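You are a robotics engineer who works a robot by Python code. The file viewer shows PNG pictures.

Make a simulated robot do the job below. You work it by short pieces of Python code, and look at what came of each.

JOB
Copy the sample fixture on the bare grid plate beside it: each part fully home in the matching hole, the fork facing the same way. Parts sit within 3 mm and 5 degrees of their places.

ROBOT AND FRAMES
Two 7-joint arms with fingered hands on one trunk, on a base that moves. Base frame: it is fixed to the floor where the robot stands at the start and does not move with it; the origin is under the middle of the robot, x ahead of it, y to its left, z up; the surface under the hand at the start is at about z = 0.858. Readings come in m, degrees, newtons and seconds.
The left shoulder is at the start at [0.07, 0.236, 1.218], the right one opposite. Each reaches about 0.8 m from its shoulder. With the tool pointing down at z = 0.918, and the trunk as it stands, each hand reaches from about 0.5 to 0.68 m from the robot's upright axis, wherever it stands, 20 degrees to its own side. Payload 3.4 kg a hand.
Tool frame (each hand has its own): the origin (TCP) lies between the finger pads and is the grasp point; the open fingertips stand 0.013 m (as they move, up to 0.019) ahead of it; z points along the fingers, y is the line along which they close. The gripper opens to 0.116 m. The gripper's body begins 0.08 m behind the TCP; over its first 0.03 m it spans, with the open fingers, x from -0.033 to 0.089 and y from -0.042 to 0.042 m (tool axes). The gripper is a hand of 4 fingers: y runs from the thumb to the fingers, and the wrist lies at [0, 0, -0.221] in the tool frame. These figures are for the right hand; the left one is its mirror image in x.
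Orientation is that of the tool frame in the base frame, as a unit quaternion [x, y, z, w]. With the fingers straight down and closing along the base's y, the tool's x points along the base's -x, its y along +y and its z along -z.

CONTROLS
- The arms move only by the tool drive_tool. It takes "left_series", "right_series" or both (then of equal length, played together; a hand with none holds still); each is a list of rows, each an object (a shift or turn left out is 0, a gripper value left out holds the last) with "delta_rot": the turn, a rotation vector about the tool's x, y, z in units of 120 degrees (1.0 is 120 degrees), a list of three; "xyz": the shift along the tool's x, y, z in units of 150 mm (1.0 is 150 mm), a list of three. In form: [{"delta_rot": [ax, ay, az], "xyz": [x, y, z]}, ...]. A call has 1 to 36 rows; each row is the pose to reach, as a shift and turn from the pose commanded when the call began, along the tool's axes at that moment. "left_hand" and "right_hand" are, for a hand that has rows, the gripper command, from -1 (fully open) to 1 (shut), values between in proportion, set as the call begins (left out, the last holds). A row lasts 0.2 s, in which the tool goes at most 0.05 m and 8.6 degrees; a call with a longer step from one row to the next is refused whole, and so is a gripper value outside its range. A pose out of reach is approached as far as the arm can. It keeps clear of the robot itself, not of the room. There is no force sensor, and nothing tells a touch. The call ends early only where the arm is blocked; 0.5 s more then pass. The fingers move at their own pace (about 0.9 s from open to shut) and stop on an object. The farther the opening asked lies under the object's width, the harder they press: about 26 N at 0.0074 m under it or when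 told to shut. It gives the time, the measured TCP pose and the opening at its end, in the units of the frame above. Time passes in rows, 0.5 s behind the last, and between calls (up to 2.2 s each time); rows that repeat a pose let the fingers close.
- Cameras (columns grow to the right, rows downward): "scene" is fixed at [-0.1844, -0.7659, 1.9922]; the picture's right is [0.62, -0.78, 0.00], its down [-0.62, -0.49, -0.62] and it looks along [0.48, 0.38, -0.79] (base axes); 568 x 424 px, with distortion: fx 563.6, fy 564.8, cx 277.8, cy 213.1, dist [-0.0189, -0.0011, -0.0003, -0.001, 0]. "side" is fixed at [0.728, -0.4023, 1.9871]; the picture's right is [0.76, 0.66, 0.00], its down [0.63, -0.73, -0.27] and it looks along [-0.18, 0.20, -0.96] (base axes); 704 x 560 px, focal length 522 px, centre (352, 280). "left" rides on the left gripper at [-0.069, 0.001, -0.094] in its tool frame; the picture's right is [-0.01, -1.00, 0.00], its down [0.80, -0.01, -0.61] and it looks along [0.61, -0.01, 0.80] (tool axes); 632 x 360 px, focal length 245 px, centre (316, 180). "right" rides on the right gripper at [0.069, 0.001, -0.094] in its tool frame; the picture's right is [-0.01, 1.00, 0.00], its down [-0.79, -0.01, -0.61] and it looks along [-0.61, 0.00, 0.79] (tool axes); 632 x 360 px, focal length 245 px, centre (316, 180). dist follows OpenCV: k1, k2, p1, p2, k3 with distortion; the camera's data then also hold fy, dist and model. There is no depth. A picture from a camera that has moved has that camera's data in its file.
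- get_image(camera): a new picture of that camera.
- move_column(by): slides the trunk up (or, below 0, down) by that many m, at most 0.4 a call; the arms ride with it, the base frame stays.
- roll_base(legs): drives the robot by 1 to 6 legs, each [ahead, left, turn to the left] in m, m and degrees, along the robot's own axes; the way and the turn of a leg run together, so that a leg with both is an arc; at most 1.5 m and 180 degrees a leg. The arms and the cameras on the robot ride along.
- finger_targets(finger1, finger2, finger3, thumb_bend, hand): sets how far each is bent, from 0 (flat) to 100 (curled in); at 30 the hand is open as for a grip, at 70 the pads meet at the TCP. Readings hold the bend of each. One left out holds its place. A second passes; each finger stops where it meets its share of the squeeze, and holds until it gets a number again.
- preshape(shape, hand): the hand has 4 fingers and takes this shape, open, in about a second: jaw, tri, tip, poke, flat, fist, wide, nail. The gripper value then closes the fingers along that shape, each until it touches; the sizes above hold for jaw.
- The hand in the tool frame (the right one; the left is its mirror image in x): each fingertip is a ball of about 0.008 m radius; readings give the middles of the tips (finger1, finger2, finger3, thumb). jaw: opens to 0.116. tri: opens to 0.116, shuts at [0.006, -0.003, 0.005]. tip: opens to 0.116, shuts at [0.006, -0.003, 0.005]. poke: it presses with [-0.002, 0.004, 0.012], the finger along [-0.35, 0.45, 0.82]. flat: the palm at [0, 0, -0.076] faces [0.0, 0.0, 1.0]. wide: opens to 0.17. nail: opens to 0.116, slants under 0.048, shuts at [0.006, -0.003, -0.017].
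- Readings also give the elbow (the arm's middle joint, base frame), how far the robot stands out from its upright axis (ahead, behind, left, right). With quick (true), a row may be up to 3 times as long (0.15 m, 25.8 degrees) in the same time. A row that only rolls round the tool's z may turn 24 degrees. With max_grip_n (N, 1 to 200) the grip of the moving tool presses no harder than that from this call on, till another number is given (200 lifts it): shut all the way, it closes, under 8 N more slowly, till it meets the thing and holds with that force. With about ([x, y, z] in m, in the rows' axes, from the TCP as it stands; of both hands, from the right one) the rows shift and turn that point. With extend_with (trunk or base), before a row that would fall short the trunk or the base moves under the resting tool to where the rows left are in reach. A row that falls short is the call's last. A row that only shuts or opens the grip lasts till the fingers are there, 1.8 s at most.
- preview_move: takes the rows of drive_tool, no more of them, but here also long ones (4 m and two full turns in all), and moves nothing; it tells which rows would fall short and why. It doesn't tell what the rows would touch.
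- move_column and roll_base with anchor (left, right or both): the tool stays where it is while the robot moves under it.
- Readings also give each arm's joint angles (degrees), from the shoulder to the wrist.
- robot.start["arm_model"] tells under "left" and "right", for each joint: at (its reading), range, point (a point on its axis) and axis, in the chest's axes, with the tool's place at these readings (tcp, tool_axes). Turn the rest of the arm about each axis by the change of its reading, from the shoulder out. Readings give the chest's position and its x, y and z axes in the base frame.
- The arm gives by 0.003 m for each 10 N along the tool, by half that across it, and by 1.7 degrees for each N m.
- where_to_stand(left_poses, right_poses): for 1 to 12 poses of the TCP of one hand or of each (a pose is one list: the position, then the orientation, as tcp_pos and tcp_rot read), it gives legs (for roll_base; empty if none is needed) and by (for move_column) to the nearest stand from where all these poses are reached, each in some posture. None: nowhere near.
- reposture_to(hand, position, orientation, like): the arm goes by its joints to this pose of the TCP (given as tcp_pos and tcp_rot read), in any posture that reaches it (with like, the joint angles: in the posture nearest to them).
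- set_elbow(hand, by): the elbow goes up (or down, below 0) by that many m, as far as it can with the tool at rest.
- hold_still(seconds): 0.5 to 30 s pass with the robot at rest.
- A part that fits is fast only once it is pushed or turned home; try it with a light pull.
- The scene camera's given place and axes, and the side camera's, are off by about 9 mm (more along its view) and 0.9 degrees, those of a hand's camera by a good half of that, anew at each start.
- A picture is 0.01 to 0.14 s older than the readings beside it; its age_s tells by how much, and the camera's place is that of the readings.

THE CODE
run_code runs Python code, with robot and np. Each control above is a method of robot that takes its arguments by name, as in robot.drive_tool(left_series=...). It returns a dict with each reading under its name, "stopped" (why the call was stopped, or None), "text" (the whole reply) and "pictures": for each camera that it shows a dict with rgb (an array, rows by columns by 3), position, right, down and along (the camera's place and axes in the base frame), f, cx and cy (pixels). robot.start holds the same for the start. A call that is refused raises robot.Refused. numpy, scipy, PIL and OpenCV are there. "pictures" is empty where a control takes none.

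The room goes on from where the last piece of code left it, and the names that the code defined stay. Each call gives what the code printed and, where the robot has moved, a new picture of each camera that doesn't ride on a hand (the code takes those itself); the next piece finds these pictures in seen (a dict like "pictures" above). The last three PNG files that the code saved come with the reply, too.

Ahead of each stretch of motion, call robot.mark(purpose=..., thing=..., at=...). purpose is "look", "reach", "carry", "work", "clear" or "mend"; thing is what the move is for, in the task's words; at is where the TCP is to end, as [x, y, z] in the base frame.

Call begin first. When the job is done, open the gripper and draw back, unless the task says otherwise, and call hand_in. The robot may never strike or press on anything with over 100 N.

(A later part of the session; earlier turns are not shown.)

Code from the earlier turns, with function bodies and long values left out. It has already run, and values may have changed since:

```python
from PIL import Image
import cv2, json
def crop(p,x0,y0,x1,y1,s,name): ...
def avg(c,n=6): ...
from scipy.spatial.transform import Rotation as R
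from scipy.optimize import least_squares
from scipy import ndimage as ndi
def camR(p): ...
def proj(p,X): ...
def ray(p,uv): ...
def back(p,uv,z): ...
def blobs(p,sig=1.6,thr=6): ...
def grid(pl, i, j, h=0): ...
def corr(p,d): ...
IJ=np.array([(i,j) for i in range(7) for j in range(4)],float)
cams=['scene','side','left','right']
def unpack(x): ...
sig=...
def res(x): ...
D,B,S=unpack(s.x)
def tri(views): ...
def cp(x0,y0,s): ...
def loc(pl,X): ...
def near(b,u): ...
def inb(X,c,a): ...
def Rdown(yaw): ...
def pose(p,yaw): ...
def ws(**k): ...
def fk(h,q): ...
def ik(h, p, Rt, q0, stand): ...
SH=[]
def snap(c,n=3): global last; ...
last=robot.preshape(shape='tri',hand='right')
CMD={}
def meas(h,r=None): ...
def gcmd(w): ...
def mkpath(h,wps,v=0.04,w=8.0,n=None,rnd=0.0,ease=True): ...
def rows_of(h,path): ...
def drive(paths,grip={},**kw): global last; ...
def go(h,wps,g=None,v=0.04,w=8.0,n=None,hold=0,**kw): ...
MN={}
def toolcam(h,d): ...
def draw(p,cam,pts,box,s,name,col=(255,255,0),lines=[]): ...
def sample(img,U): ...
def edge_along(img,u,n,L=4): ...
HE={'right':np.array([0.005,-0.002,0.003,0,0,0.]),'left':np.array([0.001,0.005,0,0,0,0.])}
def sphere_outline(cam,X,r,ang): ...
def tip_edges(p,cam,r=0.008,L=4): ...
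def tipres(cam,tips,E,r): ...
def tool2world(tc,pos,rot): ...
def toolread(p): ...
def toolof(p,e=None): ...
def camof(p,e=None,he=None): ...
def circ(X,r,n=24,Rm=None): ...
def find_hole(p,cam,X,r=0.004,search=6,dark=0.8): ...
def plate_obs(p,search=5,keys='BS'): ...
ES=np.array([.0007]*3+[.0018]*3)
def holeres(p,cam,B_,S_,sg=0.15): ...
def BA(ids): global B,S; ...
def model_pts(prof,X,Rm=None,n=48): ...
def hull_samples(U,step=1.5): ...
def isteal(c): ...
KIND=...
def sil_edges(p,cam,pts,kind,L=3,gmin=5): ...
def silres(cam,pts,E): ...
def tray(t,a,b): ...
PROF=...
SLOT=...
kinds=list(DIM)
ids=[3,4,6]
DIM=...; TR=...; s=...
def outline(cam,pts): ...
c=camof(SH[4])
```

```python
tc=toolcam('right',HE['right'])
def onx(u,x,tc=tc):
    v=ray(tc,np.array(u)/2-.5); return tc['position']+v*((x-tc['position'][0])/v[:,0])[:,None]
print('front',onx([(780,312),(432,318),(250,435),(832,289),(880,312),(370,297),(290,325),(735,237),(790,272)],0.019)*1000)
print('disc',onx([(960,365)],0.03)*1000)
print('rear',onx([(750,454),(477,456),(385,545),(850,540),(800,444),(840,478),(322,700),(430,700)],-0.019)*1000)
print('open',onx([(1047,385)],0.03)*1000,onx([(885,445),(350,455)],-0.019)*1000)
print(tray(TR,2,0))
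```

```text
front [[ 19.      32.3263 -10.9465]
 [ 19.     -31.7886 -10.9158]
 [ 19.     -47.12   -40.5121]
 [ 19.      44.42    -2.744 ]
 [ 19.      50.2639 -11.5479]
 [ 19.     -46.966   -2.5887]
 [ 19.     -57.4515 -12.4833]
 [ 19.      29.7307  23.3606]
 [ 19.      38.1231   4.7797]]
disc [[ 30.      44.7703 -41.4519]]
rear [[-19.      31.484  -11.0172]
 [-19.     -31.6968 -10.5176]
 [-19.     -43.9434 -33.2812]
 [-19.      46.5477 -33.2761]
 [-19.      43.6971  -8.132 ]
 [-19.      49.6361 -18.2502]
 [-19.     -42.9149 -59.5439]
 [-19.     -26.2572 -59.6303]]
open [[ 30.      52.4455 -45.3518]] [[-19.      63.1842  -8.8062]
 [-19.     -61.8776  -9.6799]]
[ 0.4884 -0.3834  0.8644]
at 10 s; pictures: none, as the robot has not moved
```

```python
def finger_sph(x,yt,sg):
    yd=np.interp(yt,[0.008,0.0228,0.066],[0.0195,0.032,0.0635]); ym=np.interp(yt,[0.008,0.0228,0.066],[0.040,0.045,0.053]); zm=np.interp(yt,[0.008,0.0228,0.066],[-0.036,-0.04,-0.045])
    J=np.array([[x,sg*yt,0.005,0.008],[x,sg*yd,-0.011,0.0085],[x,sg*(0.7*yd+0.3*ym),0.7*-0.011+0.3*zm,0.0098],[x,sg*ym,zm,0.0125],[x,sg*0.032,-0.085,0.0125]])
    return np.concatenate([np.linspace(J[k],J[k+1],5) for k in range(4)])
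def hand_sph(wf,wr,h='right'):
    s=[finger_sph(0.019,wf/2+.008,1),finger_sph(0.019,wf/2+.008,-1),finger_sph(-0.019,wr/2+.008,1),finger_sph(-0.019,wr/2+.008,-1)]
    s.append(np.array([[x,y,-0.088,0.012] for x in(-.021,0,.021) for y in(-.03,-.015,0,.015,.03)]))
    s.append(np.array([[x,y,-0.094,0.015] for x in(.04,.06,.076) for y in(-.015,0,.015)]))
    s=np.concatenate(s)
    if h=='left': s[:,0]*=-1
    return s
PIN=np.array([0.019,0,0.005])
def Rt(yaw,tilt=0): return Rdown(yaw)*R.from_euler('y',-tilt,degrees=True)
print('cam above pinch',Rt(0,20).apply(np.array([.069,0,-.094])-PIN),'rear tip',Rt(0,20).apply(np.array([-.019,0,.005])-PIN))
def cyls(kind,X):
    r,hh=DIM[kind]; o=[('c',X,r,hh)]
    if kind in('red','black','silver'): o.append(('c',X,0.004,hh+0.010))
    return o
def clear(sph,pos,rot,obs):
    Q=pos+rot.apply(sph[:,:3]); best=1
    for o in obs:
        d=Q-o[1]
        if o[0]=='c': a=np.linalg.norm(d[:,:2],axis=1)-o[2]; hh=o[3]
        else:
            c,s=np.cos(o[4]),np.sin(o[4]); q=np.abs(np.c_[c*d[:,0]+s*d[:,1],-s*d[:,0]+c*d[:,1]])-o[2]; a=np.linalg.norm(np.maximum(q,0),axis=1)+np.minimum(q.max(1),0); hh=o[3]
        b=d[:,2]-hh
        dist=np.hypot(np.maximum(a,0),np.maximum(b,0))+np.minimum(np.maximum(a,b),0)-sph[:,3]
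        best=min(best,dist.min())
    return best
def PL(L,N,h=0): return grid(B,L/40,N/40,h/1000)
DEST={'r1':PL(160,40),'r2':PL(160,0),'y1':PL(128,40,37),'y2':PL(128,0,37),'s1':PL(0,80),'s2':PL(80,80),'k1':PL(120,120),'k2':PL(120,80),'k3':PL(240,120),'k4':PL(240,80),
      'b1':PL(20,98,57),'b2':PL(60,62,57),'g':PL(165,85,82),'b3':PL(165,115,82),'b4':PL(195,85,82)}
GH={'red':0.016,'yellow':0.009,'silver':0.032,'black':0.056,'brass':0.009,'green':0.009}
ORDER=['r1','r2','fork','y1','y2','s2','s1','k1','k2','k3','k4','grey','b1','b2','blackb','g','b3','b4']
BOX={'fork':('b',PL(157,20),np.array([.03,.043]),0.037,B[3]),'grey':('b',PL(40,80),np.array([.028,.054]),0.057,B[3]),'blackb':('b',PL(180,100),np.array([.03,.075]),0.082,B[3])}
def obstacles(k):
    i=ORDER.index(k); t=[];pl=[]
    for j,m in enumerate(ORDER):
        if j<i: pl+= [BOX[m]] if m in BOX else cyls(SLOT[m][0],DEST[m])
        if j>i and m in SLOT: t+=cyls(SLOT[m][0],tray(TR,*SLOT[m][1:]))
    t+=[('b',tray(TR,0,b),np.array([.022,.006]),0.014,B[3]) for b in(3,4)]
    return t,pl
yaws=np.arange(-24,216,15)
print(' '*12,' '.join('%4d'%y for y in yaws))
for tilt in(0,15):
  for k in ORDER:
    if k not in SLOT: continue
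    kd=SLOT[k][0]; t,pl=obstacles(k); w=2*DIM[kd][0]
    for nm,X,ob in(('pick',tray(TR,*SLOT[k][1:]),t),('put ',DEST[k],pl)):
        row=[]
        for y in yaws:
            rot=Rt(y,tilt); pos=X+[0,0,GH[kd]]-rot.apply(PIN)
            row.append(min(clear(hand_sph(w+.009,w+.009),pos,rot,ob),clear(hand_sph(w,0.004),pos,rot,ob),.099))
        print('%2d %3s %s '%(tilt,k,nm),' '.join('%4d'%round(v*1000) for v in row))
```

```text
cam above pinch [-0.0808  0.      0.0759] rear tip [0.0357 0.     0.013 ]
              -24   -9    6   21   36   51   66   81   96  111  126  141  156  171  186  201
 0  r1 pick    -8   -1   -2   -2   -8  -18   -9   -4   -9   -3    8    2   -3    2    4    1
 0  r1 put     99   99   99   99   99   99   99   99   99   99   99   99   99   99   99   99
 0  r2 pick    -8   -2   -2   -2   -8  -18   -9   -4   -9   -3    8    2   -3    2    6    1
 0  r2 put    -12  -15   -6  -15  -12   -6    4   -1   -5   -1    6   13   19   23   27   23
 0  y1 pick    -4    1    6    1   -4   -2    8   14   12   14   19   21   15   11    9   11
 0  y1 put      1    1    1    1    1    1    1    1    1    1    1    1    1    1    1    1
 0  y2 pick    -4    1    6    1   -4   -2    8   13   12   14   19   26   30   36   43   36
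 0  y2 put    -11  -11   -6  -11  -11   -4    1    1    0    1    1    1    1    1    1    1
 0  s2 pick    -7   -1    0   -1   -7   -8    3    5   -2    4   13   11   16   21   24   30
 0  s2 put     12   17   23   30   35   39   37   32   26   19   14   10   12    9   -1   -6
 0  s1 pick     5   -5  -11   -5   -6  -16  -12   -5    0   -6  -12  -16   -6   -5  -11   -5
 0  s1 put     17   28   26   29   36   44   53   61   64   61   53   44   36   29   26   27
 0  k1 pick     2    4    1    4   12   20   27   33   37   33   27   19   12    4    1    4
 0  k1 put     40   35   30   26   22   20   22   15    6    2    5    9    5    2    7   16
 0  k2 pick     2    4    1    4   12   20   27   33   37   33   27   19   12    4    1    4
 0  k2 put    -12  -15   -6  -15  -12   -6   -6   -6   -8   -6   -6    1   -1   -1   -1   -1
 0  k3 pick     2    4    1    4   12   20   27   33   37   33   27   19   12    4    1    4
 0  k3 put     70   64   62   59   51   49   53   53   44   37   34   36   40   36   34   37
 0  k4 pick    70   66   62   59   57   56   56   50   44   41   42   44   43   41   43   48
 0  k4 put    -12  -15   -6  -15  -12   -6    3   -3   -8   -2    5   12   13   14   20   23
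 0  b1 pick     7   11    9   11   16   23   29   34   38   34   29   22   16   11    9   11
 0  b1 put      1    1    1    1    1    1    1    1    1    1    1    1    1    1    1    1
 0  b2 pick     7   11    9   11   16   23   29   34   38   34   29   22   16   11    9   11
 0  b2 put      1    1    1   -5   -1    1    1   -4   -3    1    1    1    1    1    1    1
 0   g pick    31   37   43   39   33   26   19   14   12   14    8   -2   -4    1    6    1
 0   g put      1    1    1    1    1    1    1    1    1    1    1    1    1    1    1    1
 0  b3 pick     7   11    9   11   16   23   29   34   37   30   24   20   16   11    9    3
 0  b3 put      1    1    1    1    1    1    0   -4   -6   -4    0    1   -3   -6   -3   -6
 0  b4 pick    18   22   26   22   17   11    6    2    2    2    6   -3  -11  -13   -4  -13
 0  b4 put      0   -4   -6  -13  -11   -3  -11  -13   -4   -6   -3    1    0   -4   -6   -4
15  r1 pick    -3    1    4    1   -3   -8  -13   -6   -5  -11   -5    3    3    3    4    6
15  r1 put     99   99   99   99   99   99   99   99   99   99   99   99   99   99   99   99
15  r2 pick    -3    1    5    1   -3   -8  -13   -6   -5  -11   -5    3    3    6    7    6
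15  r2 put    -10  -10   -5  -10  -10   -5    3    2   -4   -5    1    9   16   22   27   22
15  y1 pick    -1    3    7    3   -1    4   12   16   12   11   15   18   12    9    9   12
15  y1 put      1    1    1    1    1    1    1    1    1    1    1    1    1    1    1    1
15  y2 pick    -1    3    7    3   -1    4   12   16   12   11   15   21   27   30   37   30
15  y2 put     -2   -2   -1   -2   -2    0    1    1    0    1    1    1    1    1    1    1
15  s2 pick    -3    1    5    1   -3   -1    5   13    6    4    9   11    9   15   24   24
15  s2 put     10   12   18   27   33   39   36   30   23   16   11   10   13   12    6   -1
15  s1 pick    -5  -12   -6   -2  -11  -12   -8   -4    1   -4   -8  -13  -11   -2   -7  -12
15  s1 put     24   29   27   24   27   35   45   44   44   44   45   35   27   24   27   29
15  k1 pick     2    9    2    0    5   13   22   30   36   29   21   13    5    0    2    9
15  k1 put     40   35   29   23   20   20   23   20   12    8   11   13   11    8   12   20
15  k2 pick     2    9    2    0    5   13   22   30   36   29   21   13    5    0    2    9
15  k2 put    -12  -12   -5  -12  -12   -7    1    1   -5   -8   -1    6    9    8    6    7
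15  k3 pick     2    9    2    0    5   13   22   30   36   29   21   13    5    0    2    9
15  k3 put     63   60   63   60   55   53   53   55   50   43   40   42   45   42   40   43
15  k4 pick    70   66   62   59   57   56   56   57   53   51   51   53   52   51   52   56
15  k4 put    -12  -12   -5  -12  -12   -7    1    1   -5   -8   -1    7   15   22   27   22
15  b1 pick    10   13    9    8   12   18   25   32   37   32   25   18   11    8    9   13
15  b1 put      1    1    1    1    1    1    1    1    1    1    1    1    1    1    1    1
15  b2 pick    10   13    9    8   12   18   25   31   36   32   25   18   11    8    9   13
15  b2 put      1    1    1    0    1    1    1   -1    1    1    1    1    1    1    1    1
15   g pick    27   30   37   36   29   21   15   11   12   16   12    4   -1    3    7    3
15   g put      1    1    1    1    1    1    1    1    1    1    1    1    1    1    1    1
15  b3 pick    10   13    9    8   12   18   25   32   32   25   20   18   11    8    9    9
15  b3 put      1    1    1    1    1    1   -1   -5   -6   -3    1    1   -1   -2   -1   -2
15  b4 pick    15   20   25   20   15    9    4    1    1    3    8    0   -3   -3   -2   -3
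15  b4 put     -1   -5   -6   -7   -7   -2   -7   -7   -1   -2   -1    1    1   -4   -6   -5
at 10 s; pictures: none, as the robot has not moved
```

```python
INTRAY=set(SLOT)
def part_pts(k,X,Rm=None): kd=SLOT[k][0]; return model_pts(PROF[kd](DIM[kd]),X,Rm)
EXTRA=[]   # further known holes: (X)
def fix(p,plate=True,tr=False,skip=(),rebase=True,search=6,extra=()):
    h=p['cam']; p['e']=np.zeros(6); p['holes']=[]; E=[]; XH=[]
    for it,(se,L) in enumerate([(search,4),(2,2.5),(1,1.5)]):
        cam=camof(p)
        if plate: p['holes']=plate_obs(p,se,'B')
        XH=[(X,f[0]) for X in extra for f in [find_hole(p,cam,X,search=se)] if f]
        if tr:
            E=[]
            for k in INTRAY-set(skip):
                pts=part_pts(k,tray(TR,*SLOT[k][1:]))
                if ((pts-cam['position'])@cam['along']).min()<0.03: continue
                u=proj(cam,pts)
                if u[:,0].max()<0 or u[:,0].min()>632 or u[:,1].max()<0 or u[:,1].min()>360: continue
                E.append((pts,sil_edges(p,cam,pts,SLOT[k][0],L)))
        def f(e):
            c=camof(p,e)
            return np.concatenate([holeres(p,c,B,S)]+[(proj(c,X)[0]-u)/0.2 for X,u in XH]+[silres(c,pts,ee)/0.5 for pts,ee in E]+[e/ES])
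        s=least_squares(f,p['e'],x_scale=.001,loss='cauchy',f_scale=3 if it==0 else 1.5); p['e']=s.x
    sd=np.sqrt(np.diag(np.linalg.inv(s.jac.T@s.jac)))
    pos,rot=toolof(p)
    print(f"fix#{p['id']} holes {len(p['holes'])}+{len(XH)} edges {sum(len(e[1][0]) for e in E)} medres {np.median(np.abs(s.fun)):.2f} e {(p['e']*1000).round(1)} sd {(sd[:3]*1000).round(2)} | true-cmd mm {((pos-CMD[h][0])*1000).round(1)} deg {(rot*CMD[h][1].inv()).as_rotvec(degrees=True).round(2)}")
    if rebase: CMD[h]=(pos,rot)
    return pos,rot
fix(SH[6],tr=True)
CMD['left']=toolof(SH[7])
def at(X,rot,pt=PIN): return (np.array(X)-rot.apply(pt),rot)
X=tray(TR,2,0); rot=Rt(5.7,15)
robot.mark(purpose='reach',thing='red post',at=[float(v) for v in at(X+[0,0,.017],rot)[0]])
go('right',[at(X+[0,0,0.075],rot),at(X+[0,0,0.045],rot)],g=gcmd(0.026),v=0.025,w=6)
a=snap('right'); fix(a,tr=True); print(last['right_joint angles'],last['right_fingertips'])
c=camof(a); draw(a,c,[],(0,0,632,360),2,'a.png',lines=[outline(c,part_pts(k,tray(TR,*SLOT[k][1:]))) for k in INTRAY if k[0]!='y'])
```

```text
fix#6 holes 12+0 edges 696 medres 0.25 e [ 0.8 -0.3 -0.4 -0.8 -1.1 -0. ] sd [0.09 0.05 0.04] | true-cmd mm [-0.6  0.4 -0.3] deg [-0.08  0.04 -0.3 ]
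right t=11.6 at [ 0.504  -0.3798  0.9212] err_mm [-1.4  1.9  2. ] rot [0.2 0.  0.1] w=0.0261 
fix#8 holes 3+0 edges 780 medres 0.37 e [ 0.5 -0.8 -1.7  2.6 -3.3  1.6] sd [0.04 0.02 0.05] | true-cmd mm [ 0.1  0.6 -0.1] deg [ 0.26 -0.14  0.15]
[14.4, 57.7, -44.5, 126.6, -139.2, 76.9, 125.1] [[0.0184, 0.0209, 0.0053], [-0.0189, 0.0213, 0.0053], [-0.019, -0.021, 0.0059], [0.0185, -0.0208, 0.0043]]
at 12 s; pictures: scene, side, a.png
```

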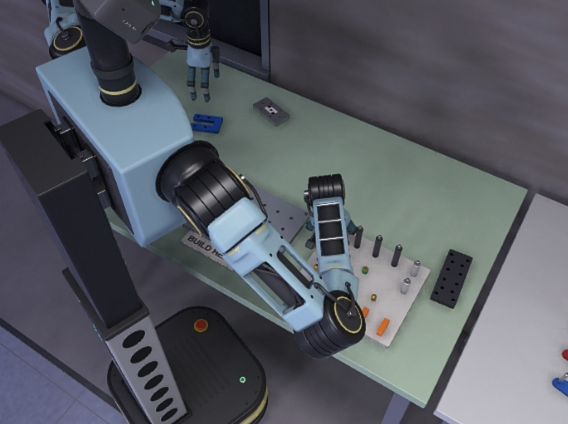

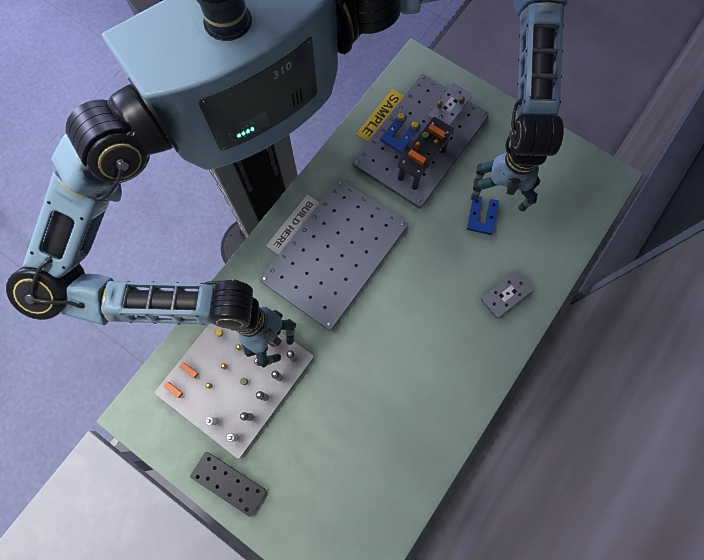

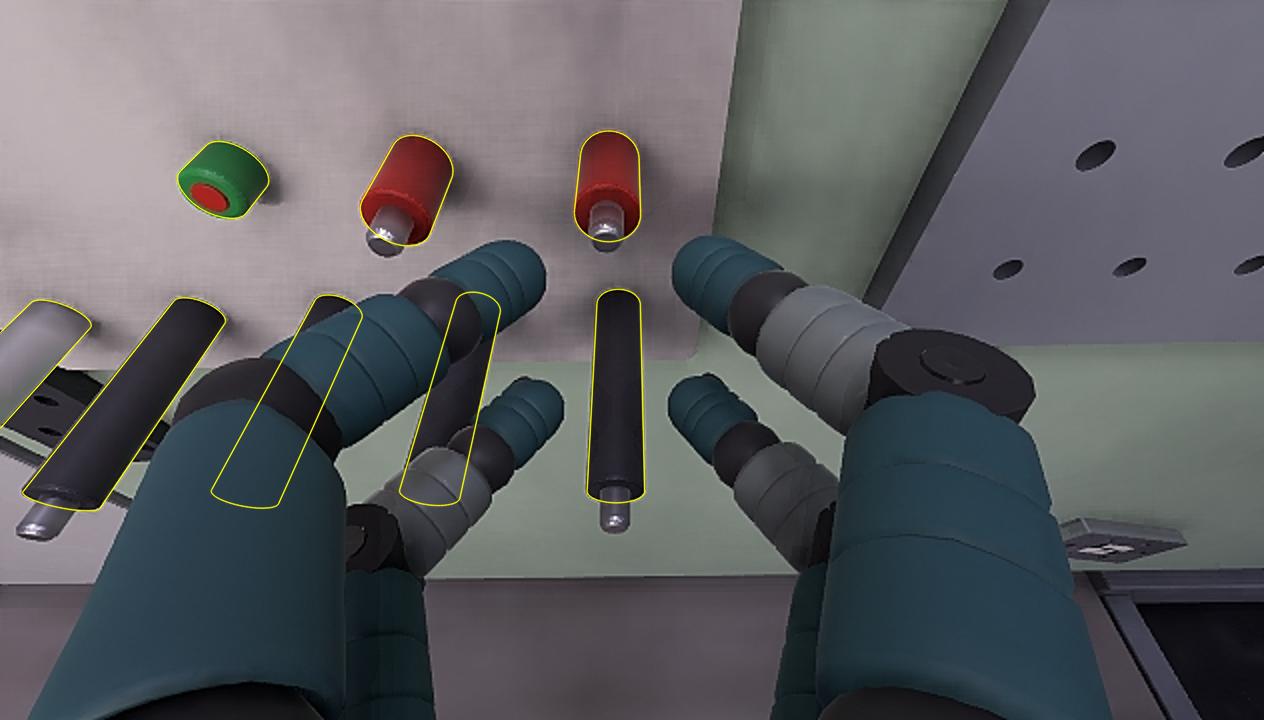

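```python
go('right',[at(X+[0,0,0.017],rot)],v=0.015)
go('right',[CMD['right']],g=gcmd(0.004),n=1,hold=1)
print(last['right_fingertips'],last['right_bend'])
a=snap('right'); fix(a,tr=True,skip=['r1'],rebase=False)
c=camof(a); draw(a,c,[],(200,50,420,250),5,'a.png',lines=[outline(c,part_pts(k,tray(TR,*SLOT[k][1:]))) for k in ['r1','k1']])
```

```text
right t=12.6 at [ 0.5057 -0.3818  0.8934] err_mm [ 0.3 -0.1  2.2] rot [0.2 0.  0.1] w=0.0261 
right t=14.1 at [ 0.5057 -0.3815  0.8933] err_mm [0.3 0.2 2.1] rot [0.2 0.  0.1] w=0.0122 
[[0.0192, 0.0134, 0.0041], [-0.0193, 0.006, 0.0011], [-0.0189, -0.0056, 0.0018], [0.0193, -0.0134, 0.0035]] [67.0, 72.0, 72.0, 65.0]
fix#9 holes 3+0 edges 614 medres 0.39 e [ 0.6 -0.3 -0.6 -0.3  2.2 -0.3] sd [0.03 0.02 0.03] | true-cmd mm [1.1 0.  1.8] deg [0.15 0.2  0.08]
at 14 s; pictures: scene, side, a.png
```

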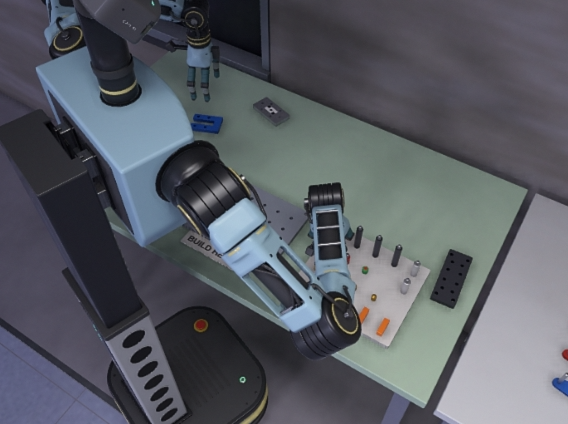

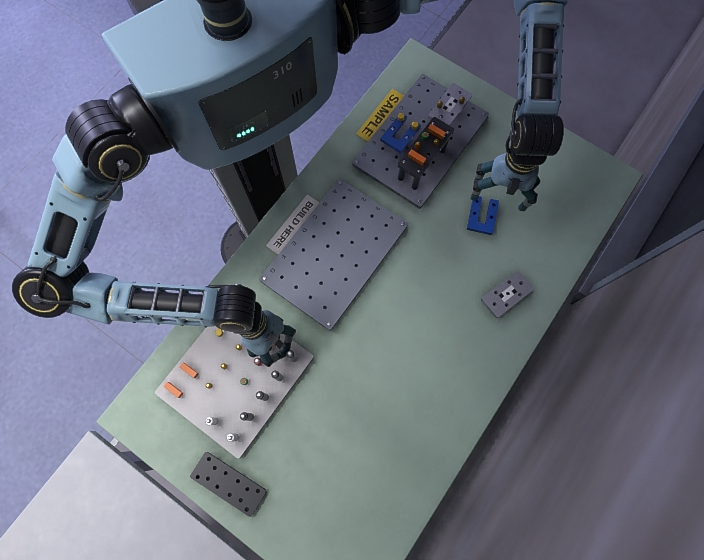

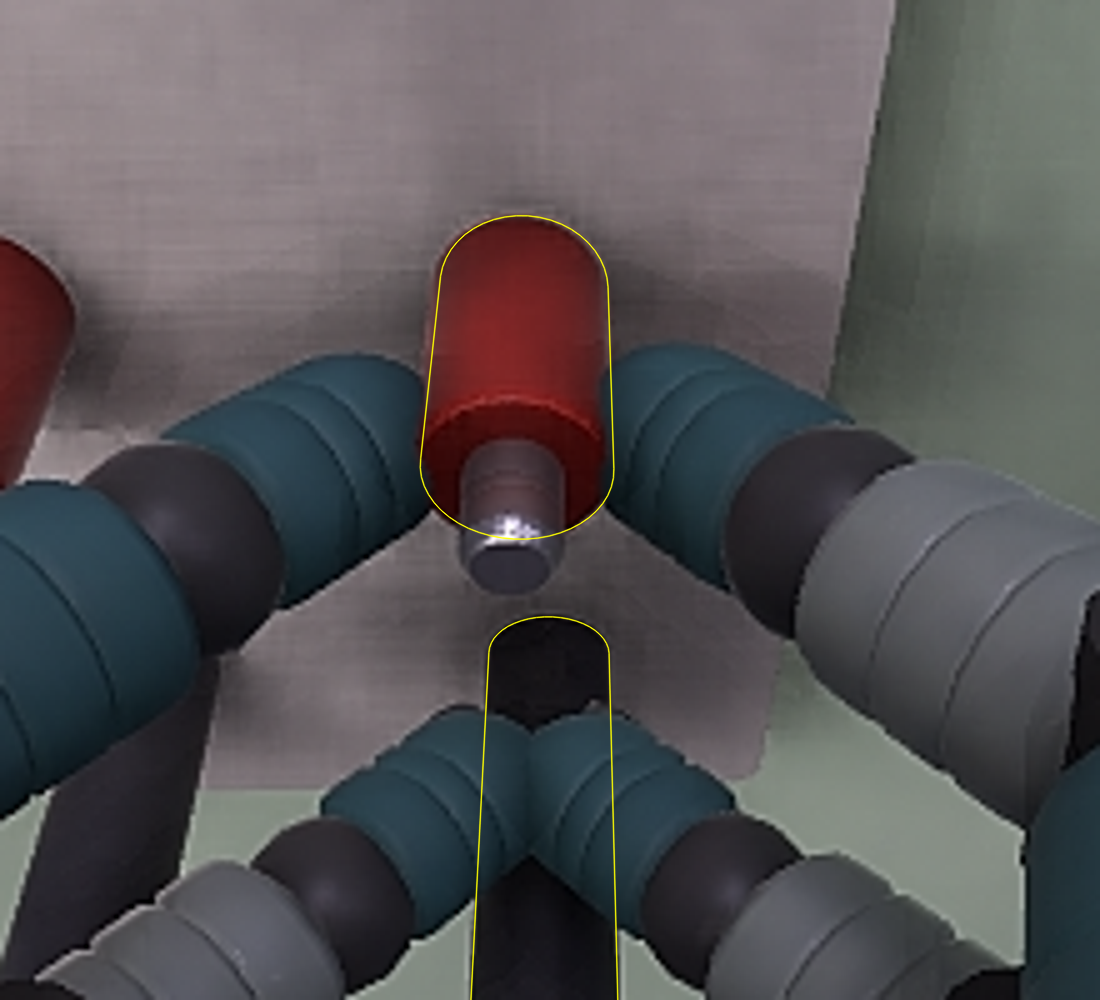

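```python
def held_fit(p,kd,X0,R0,show=None,sp=(.001,.001,.001,.06,.06)):
    # pose of the part's base in the tool frame
    h=p['cam']; cam=toolcam(h,HE[h]); x=np.zeros(5); prof=PROF[kd](DIM[kd]); hh=DIM[kd][1]
    g=R0.inv().apply(PIN-X0)[2]
    def mp(x):
        Rn=R0*R.from_rotvec([x[3],x[4],0]); return X0+R0.apply([0,0,g])+R0.apply(x[:3])-Rn.apply([0,0,g]),Rn
    stub=[(hh+.005,.0039),(hh+.0088,.0039),(hh+.0102,.003)] if kd in('red','black','silver') else None
    for L in(5,3,2,1.5):
        E=sil_edges(p,cam,model_pts(prof,*mp(x)),kd,L)
        if stub:
            top=proj(cam,model_pts(stub,*mp(x))); k=np.linalg.norm(E[0][:,None]-top[None],axis=2).min(1)>3; E=(E[0][k],E[1][k])
            e,n=sil_edges(p,cam,model_pts(stub,*mp(x)),'any',L); k=n[:,1]>0.3; E2=(e[k],n[k])
        def f(x):
            r=[silres(cam,model_pts(prof,*mp(x)),E)/.5,x/sp]
            if stub: r.append(silres(cam,model_pts(stub,*mp(x)),E2)/.7)
            return np.concatenate(r)
        s=least_squares(f,x,x_scale=.001,loss='cauchy',f_scale=2 if L>2 else 1.2); x=s.x
    X,Rn=mp(x)
    print('held',kd,'edges',len(E[0]),'shift mm',(x[:3]*1000).round(2),'tilt deg',np.degrees(x[3:]).round(2),'res',np.median(np.abs(s.fun)).round(2))
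    if show:
        L=[outline(cam,model_pts(prof,X,Rn))]+([outline(cam,model_pts(stub,X,Rn))] if stub else [])
        draw(p,cam,E[0],(230,50,390,250),5,show,lines=L)
    return X,Rn
pos,rot=toolof(a); H0=(rot.inv().apply(X-pos),rot.inv()*Rdown(5.7)*R.from_quat([0,1,0,0]).inv())
H1=held_fit(a,'red',*H0,show='a.png'); print(H0[0],H1[0])
def hover(Xd,yaw,H,up):
    rot=Rt(yaw,15); return (np.array(Xd)+[0,0,up]-rot.apply(H[0]),rot)
p0,r0=CMD['right']; Xd=DEST['r1']
robot.mark(purpose='carry',thing='red post',at=[float(v) for v in hover(Xd,95.7,H0,0)[0]])
pa=mkpath('right',[(p0+[0,0,0.018],None)],v=0.006,ease=False)
sv=CMD['right']; CMD['right']=pa[-1]
pa+=mkpath('right',[(p0+[0,0,0.06],None),(p0+[-0.015,0.035,0.08],Rt(12,15)),hover(Xd,88,H0,0.06),hover(Xd,95.7,H0,0.022)],v=0.03,w=8); CMD['right']=sv
print(len(pa)); drive({'right':pa})
b=snap('right'); fix(b); H2=held_fit(b,'red',*H0,show='b.png'); print(last['right_joint angles'],last['right_fingertips'])
draw(b,camof(b),np.array([o[2] for o in b['holes']]),(0,0,632,360),2,'c.png')
```

```text
held red edges 66 shift mm [ 0.02 -0.37  0.24] tilt deg [-0.13  0.27] res 0.31
[0.0249 0.     0.023 ] [ 0.0249 -0.0004  0.0227]
18
right t=18.4 at [ 0.4267 -0.159   0.9134] err_mm [-1.6  1.1 -1.1] rot [ 0.1 -0.   0. ] w=0.0122 
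fix#10 holes 9+0 edges 0 medres 0.32 e [ 0.3  0.8 -1.  -2.2  0.4  2. ] sd [0.08 0.07 0.11] | true-cmd mm [-1.5  2.1 -1.7] deg [-0.06  0.04  0.12]
held red edges 77 shift mm [ 0.32 -0.6  -0.61] tilt deg [-0.38  1.76] res 0.33
[31.0, 32.3, -74.3, 124.2, -133.9, 85.8, 61.1] [[0.019, 0.0119, 0.0041], [-0.0193, 0.006, 0.0011], [-0.0189, -0.0056, 0.0018], [0.0183, -0.0129, 0.0039]]
at 18 s; pictures: scene, side, a.png, b.png, c.png
```

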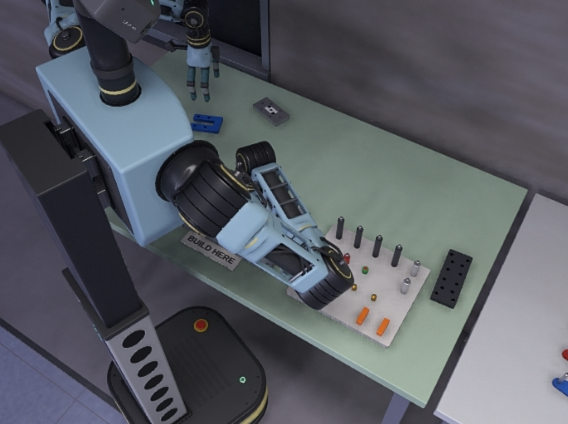

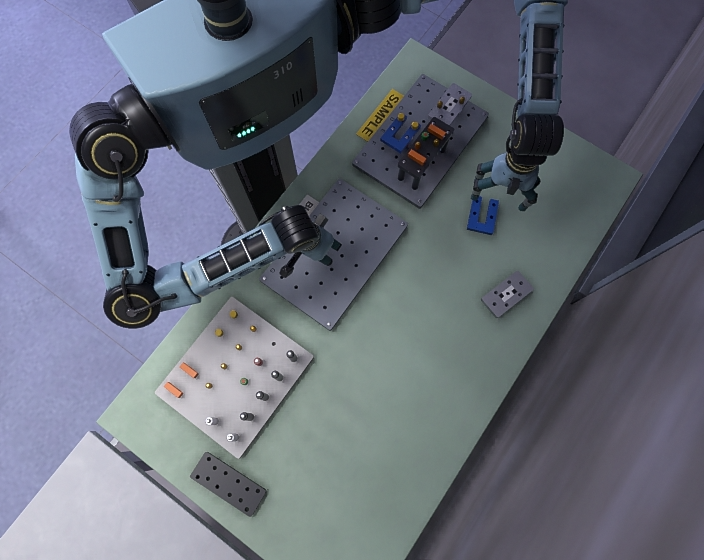

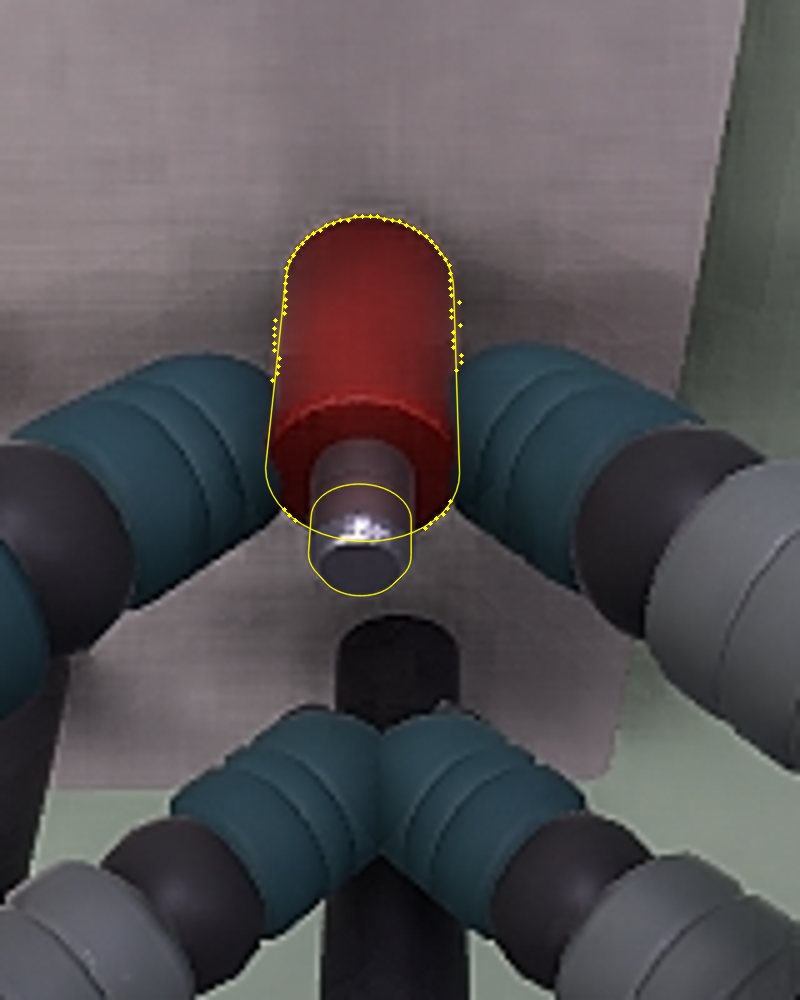

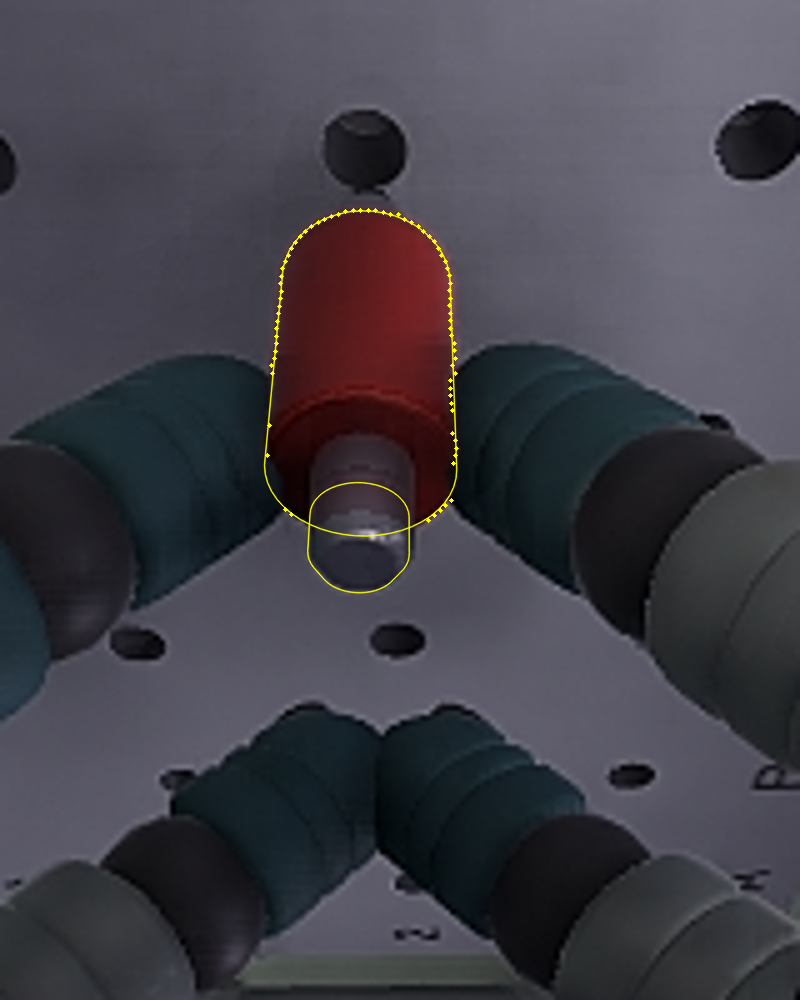

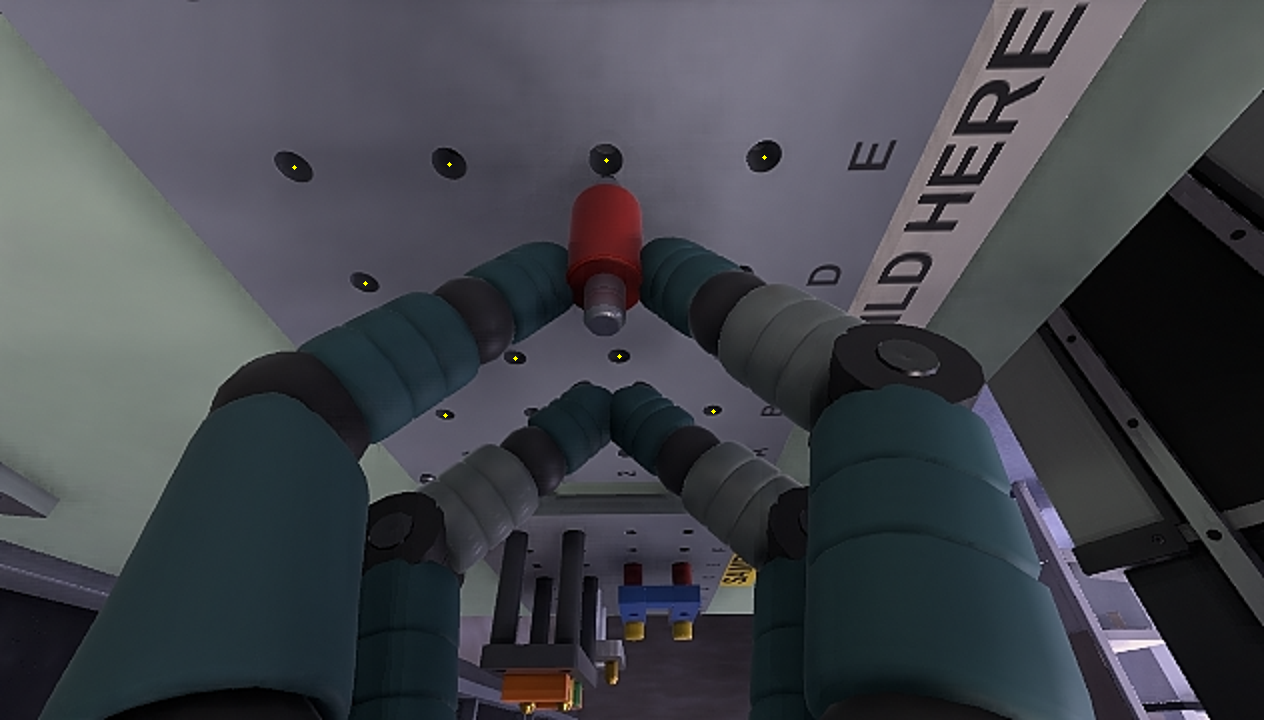

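```python
def upright(rot,H,k=1.0):
    ax=(rot*H[1]).apply([0,0,1]); v=np.cross(ax,[0,0,1]); return R.from_rotvec(v*k)*rot
def aim(Xd,rot,H,up):
    tip=H[0]+H[1].apply([0,0,-0.008]); return (np.array(Xd)+[0,0,up-0.008]-rot.apply(tip),rot)
def where(p,H,Xd):
    pos,rot=toolof(p); base=pos+rot.apply(H[0]); ax=(rot*H[1]).apply([0,0,1]); tip=base-0.008*ax
    print('  base-dest mm',((base-Xd)*1000).round(2),'peg xy',((tip-Xd)[:2]*1000).round(2),'axis deg',np.degrees(ax[:2]).round(2)); return base-Xd
where(b,H2,Xd)
rot=upright(CMD['right'][1],H2,0.7)
go('right',[aim(Xd,rot,H2,0.0125)],v=0.005)
b=snap('right'); fix(b,rebase=False); H2=held_fit(b,'red',*H0); where(b,H2,Xd)
cam=toolcam('right',HE['right'])
draw(b,cam,[],(260,70,350,180),9,'a.png',lines=[outline(cam,model_pts([(-.001,.0039),(-.0088,.0039),(-.0102,.003)],*H2))])
```

```text
base-dest mm [-0.76  1.87 19.74] peg xy [-0.67  1.65] axis deg [-0.67  1.58]
right t=19.3 at [ 0.4279 -0.1606  0.9078] err_mm [ 0.2 -0.2  1.9] rot [-0.2  0.3 -0.1] w=0.0122 
fix#11 holes 8+0 edges 0 medres 0.41 e [-0.4  0.5 -0.7 -1.1 -0.4  1.6] sd [0.08 0.07 0.1 ] | true-cmd mm [0.2 0.7 1.4] deg [-0.25  0.26  0.01]
held red edges 73 shift mm [ 0.02 -0.66 -0.31] tilt deg [-0.38  1.15] res 0.3
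  base-dest mm [ 0.12  0.52 14.24] peg xy [0.1 0.5] axis deg [0.12 0.12]
at 19 s; pictures: scene, side, a.png
```

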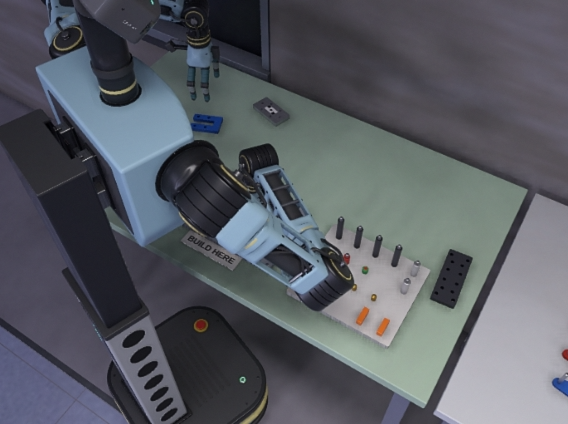

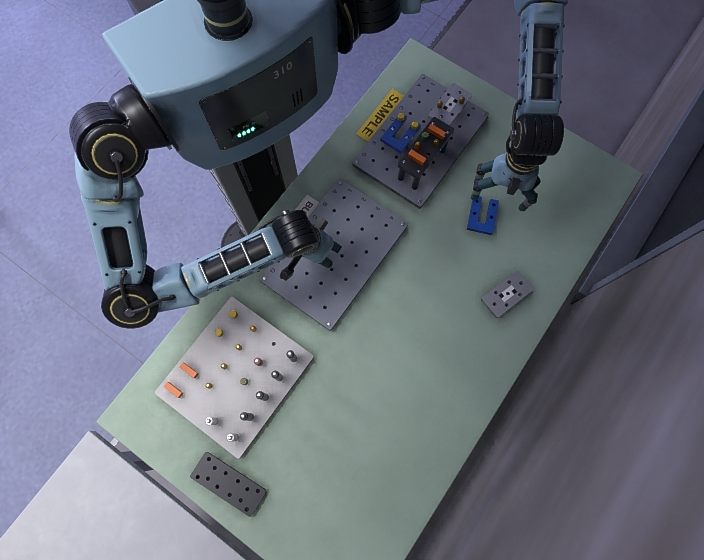

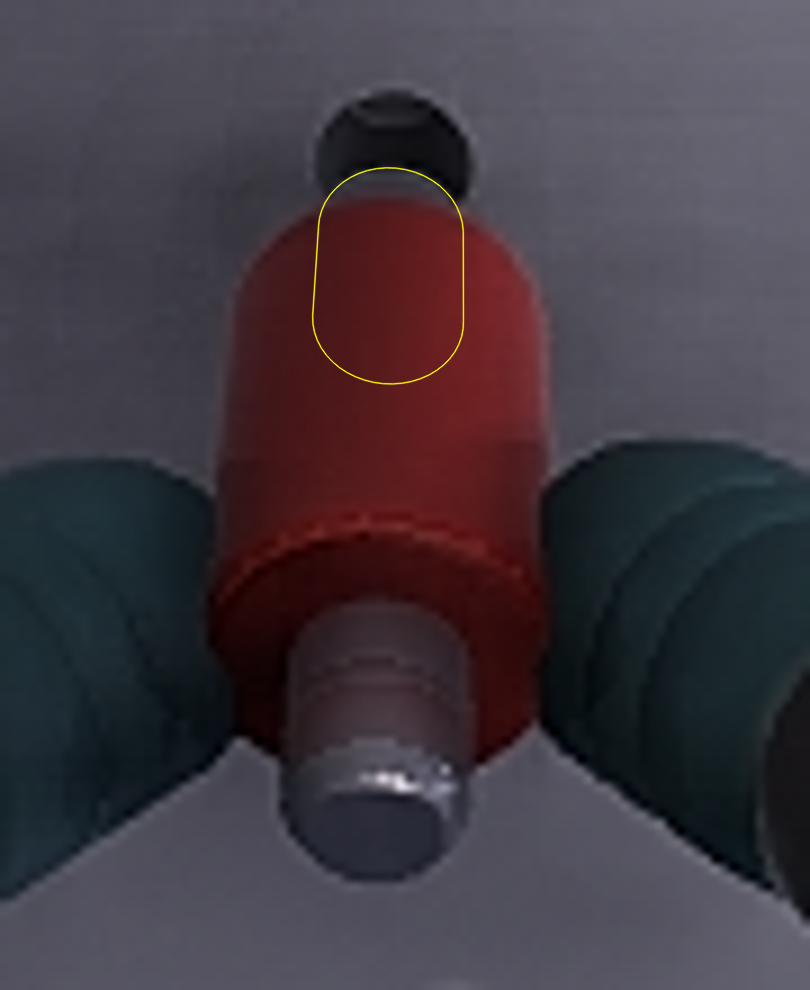

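```python
p0,r0=CMD['right']
robot.mark(purpose='work',thing='red post',at=[float(v) for v in p0+[0,0,-0.0142]])
go('right',[(p0+[-0.0001,-0.0004,-0.003],None),(p0+[-0.0001,-0.0004,-0.0175],None)],v=0.004)
b=snap('right'); fix(b,rebase=False); H3=held_fit(b,'red',*H2,show='a.png'); where(b,H3,Xd); print(last['right_fingertips'])
```

```text
right t=21.1 at [ 0.4293 -0.1614  0.8919] err_mm [ 1.7 -0.6  3.5] rot [-0.1  0.3 -0.1] w=0.0122 
fix#12 holes 7+0 edges 0 medres 0.24 e [-0.   0.9 -0.2 -2.1 -0.1  1.2] sd [0.06 0.06 0.08] | true-cmd mm [0.6 0.5 3.9] deg [-0.27  0.29  0.03]
held red edges 74 shift mm [ 0.49  0.16 -0.06] tilt deg [ 0.02 -0.36] res 0.32
  base-dest mm [ 0.2   0.51 -0.84] peg xy [0.18 0.54] axis deg [ 0.2  -0.23]
[[0.019, 0.0119, 0.0041], [-0.0193, 0.006, 0.0011], [-0.0189, -0.0056, 0.0018], [0.0169, -0.0129, 0.004]]
at 21 s; pictures: scene, side, a.png
```

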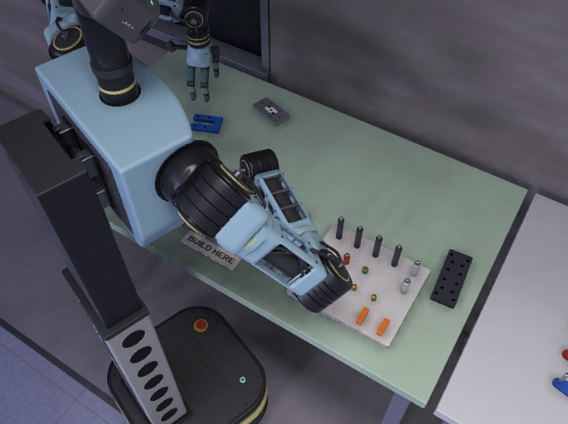

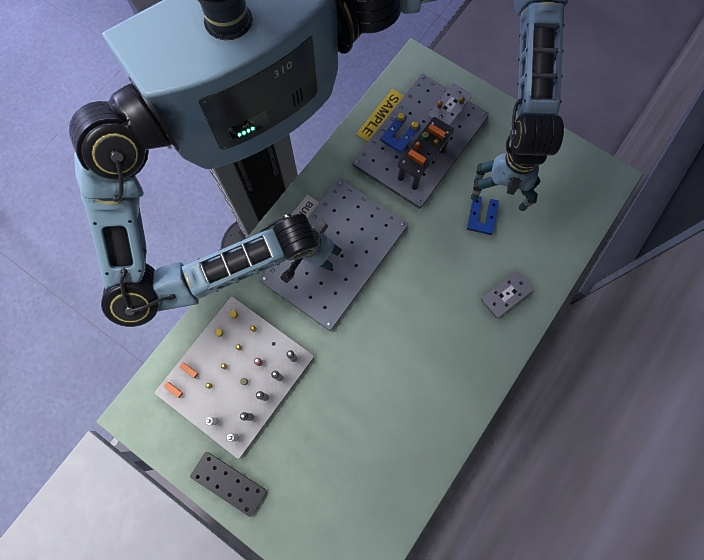

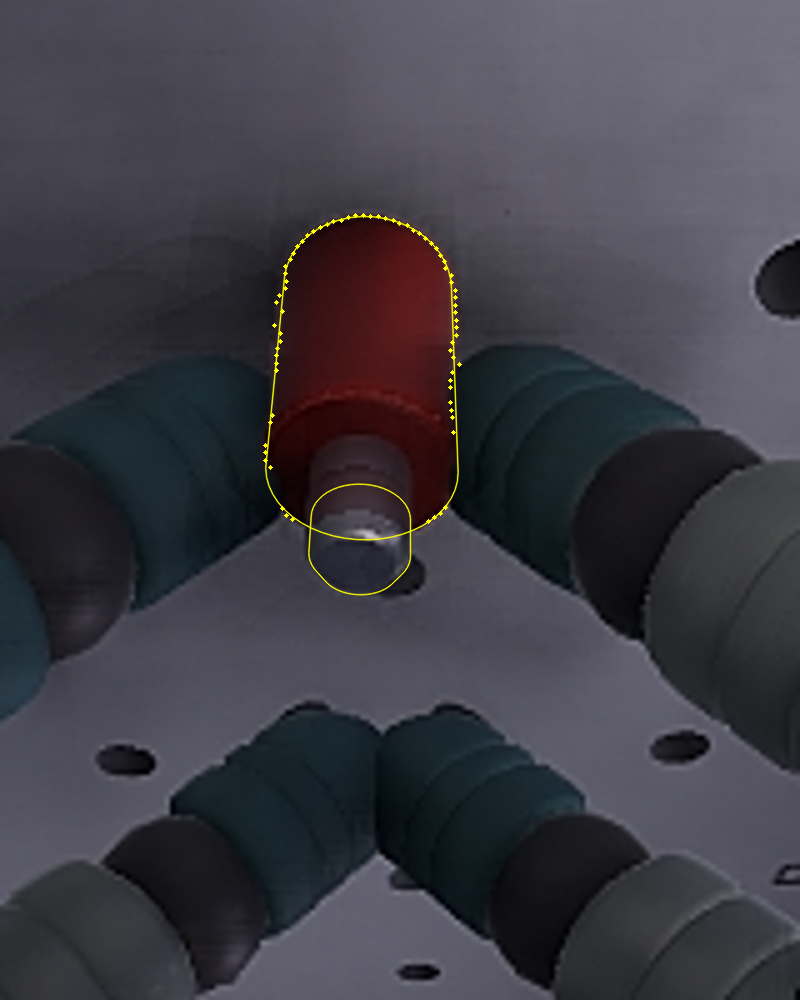

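```python
p0,r0=CMD['right']
drive({'right':[(p0+[0,0,-0.002],r0),(p0+[0,0,-0.002],r0),(p0+[0,0,0.002],r0),(p0+[0,0,0.006],r0)]})
b=snap('right'); fix(b,rebase=False); H3=held_fit(b,'red',*H2,show='a.png'); where(b,H3,Xd); print(last['right_fingertips'])
```

```text
right t=22.6 at [ 0.4294 -0.1626  0.8974] err_mm [ 1.8 -1.8  3. ] rot [-0.1  0.3 -0.2] w=0.0116 
fix#13 holes 7+0 edges 0 medres 0.42 e [-0.5  0.5 -0.6 -1.2 -0.   2.1] sd [0.08 0.07 0.09] | true-cmd mm [ 0.6 -1.   2.8] deg [-0.21  0.23  0.01]
held red edges 71 shift mm [-0.47 -0.06  0.16] tilt deg [ 0.59 -5.06] res 0.39
  base-dest mm [ 0.19 -0.32  4.34] peg xy [0.03 0.37] axis deg [ 1.19 -4.89]
[[0.019, 0.0119, 0.0041], [-0.0187, 0.0056, 0.0022], [-0.0189, -0.0056, 0.0018], [0.0186, -0.0133, 0.0036]]
at 23 s; pictures: scene, side, a.png
```

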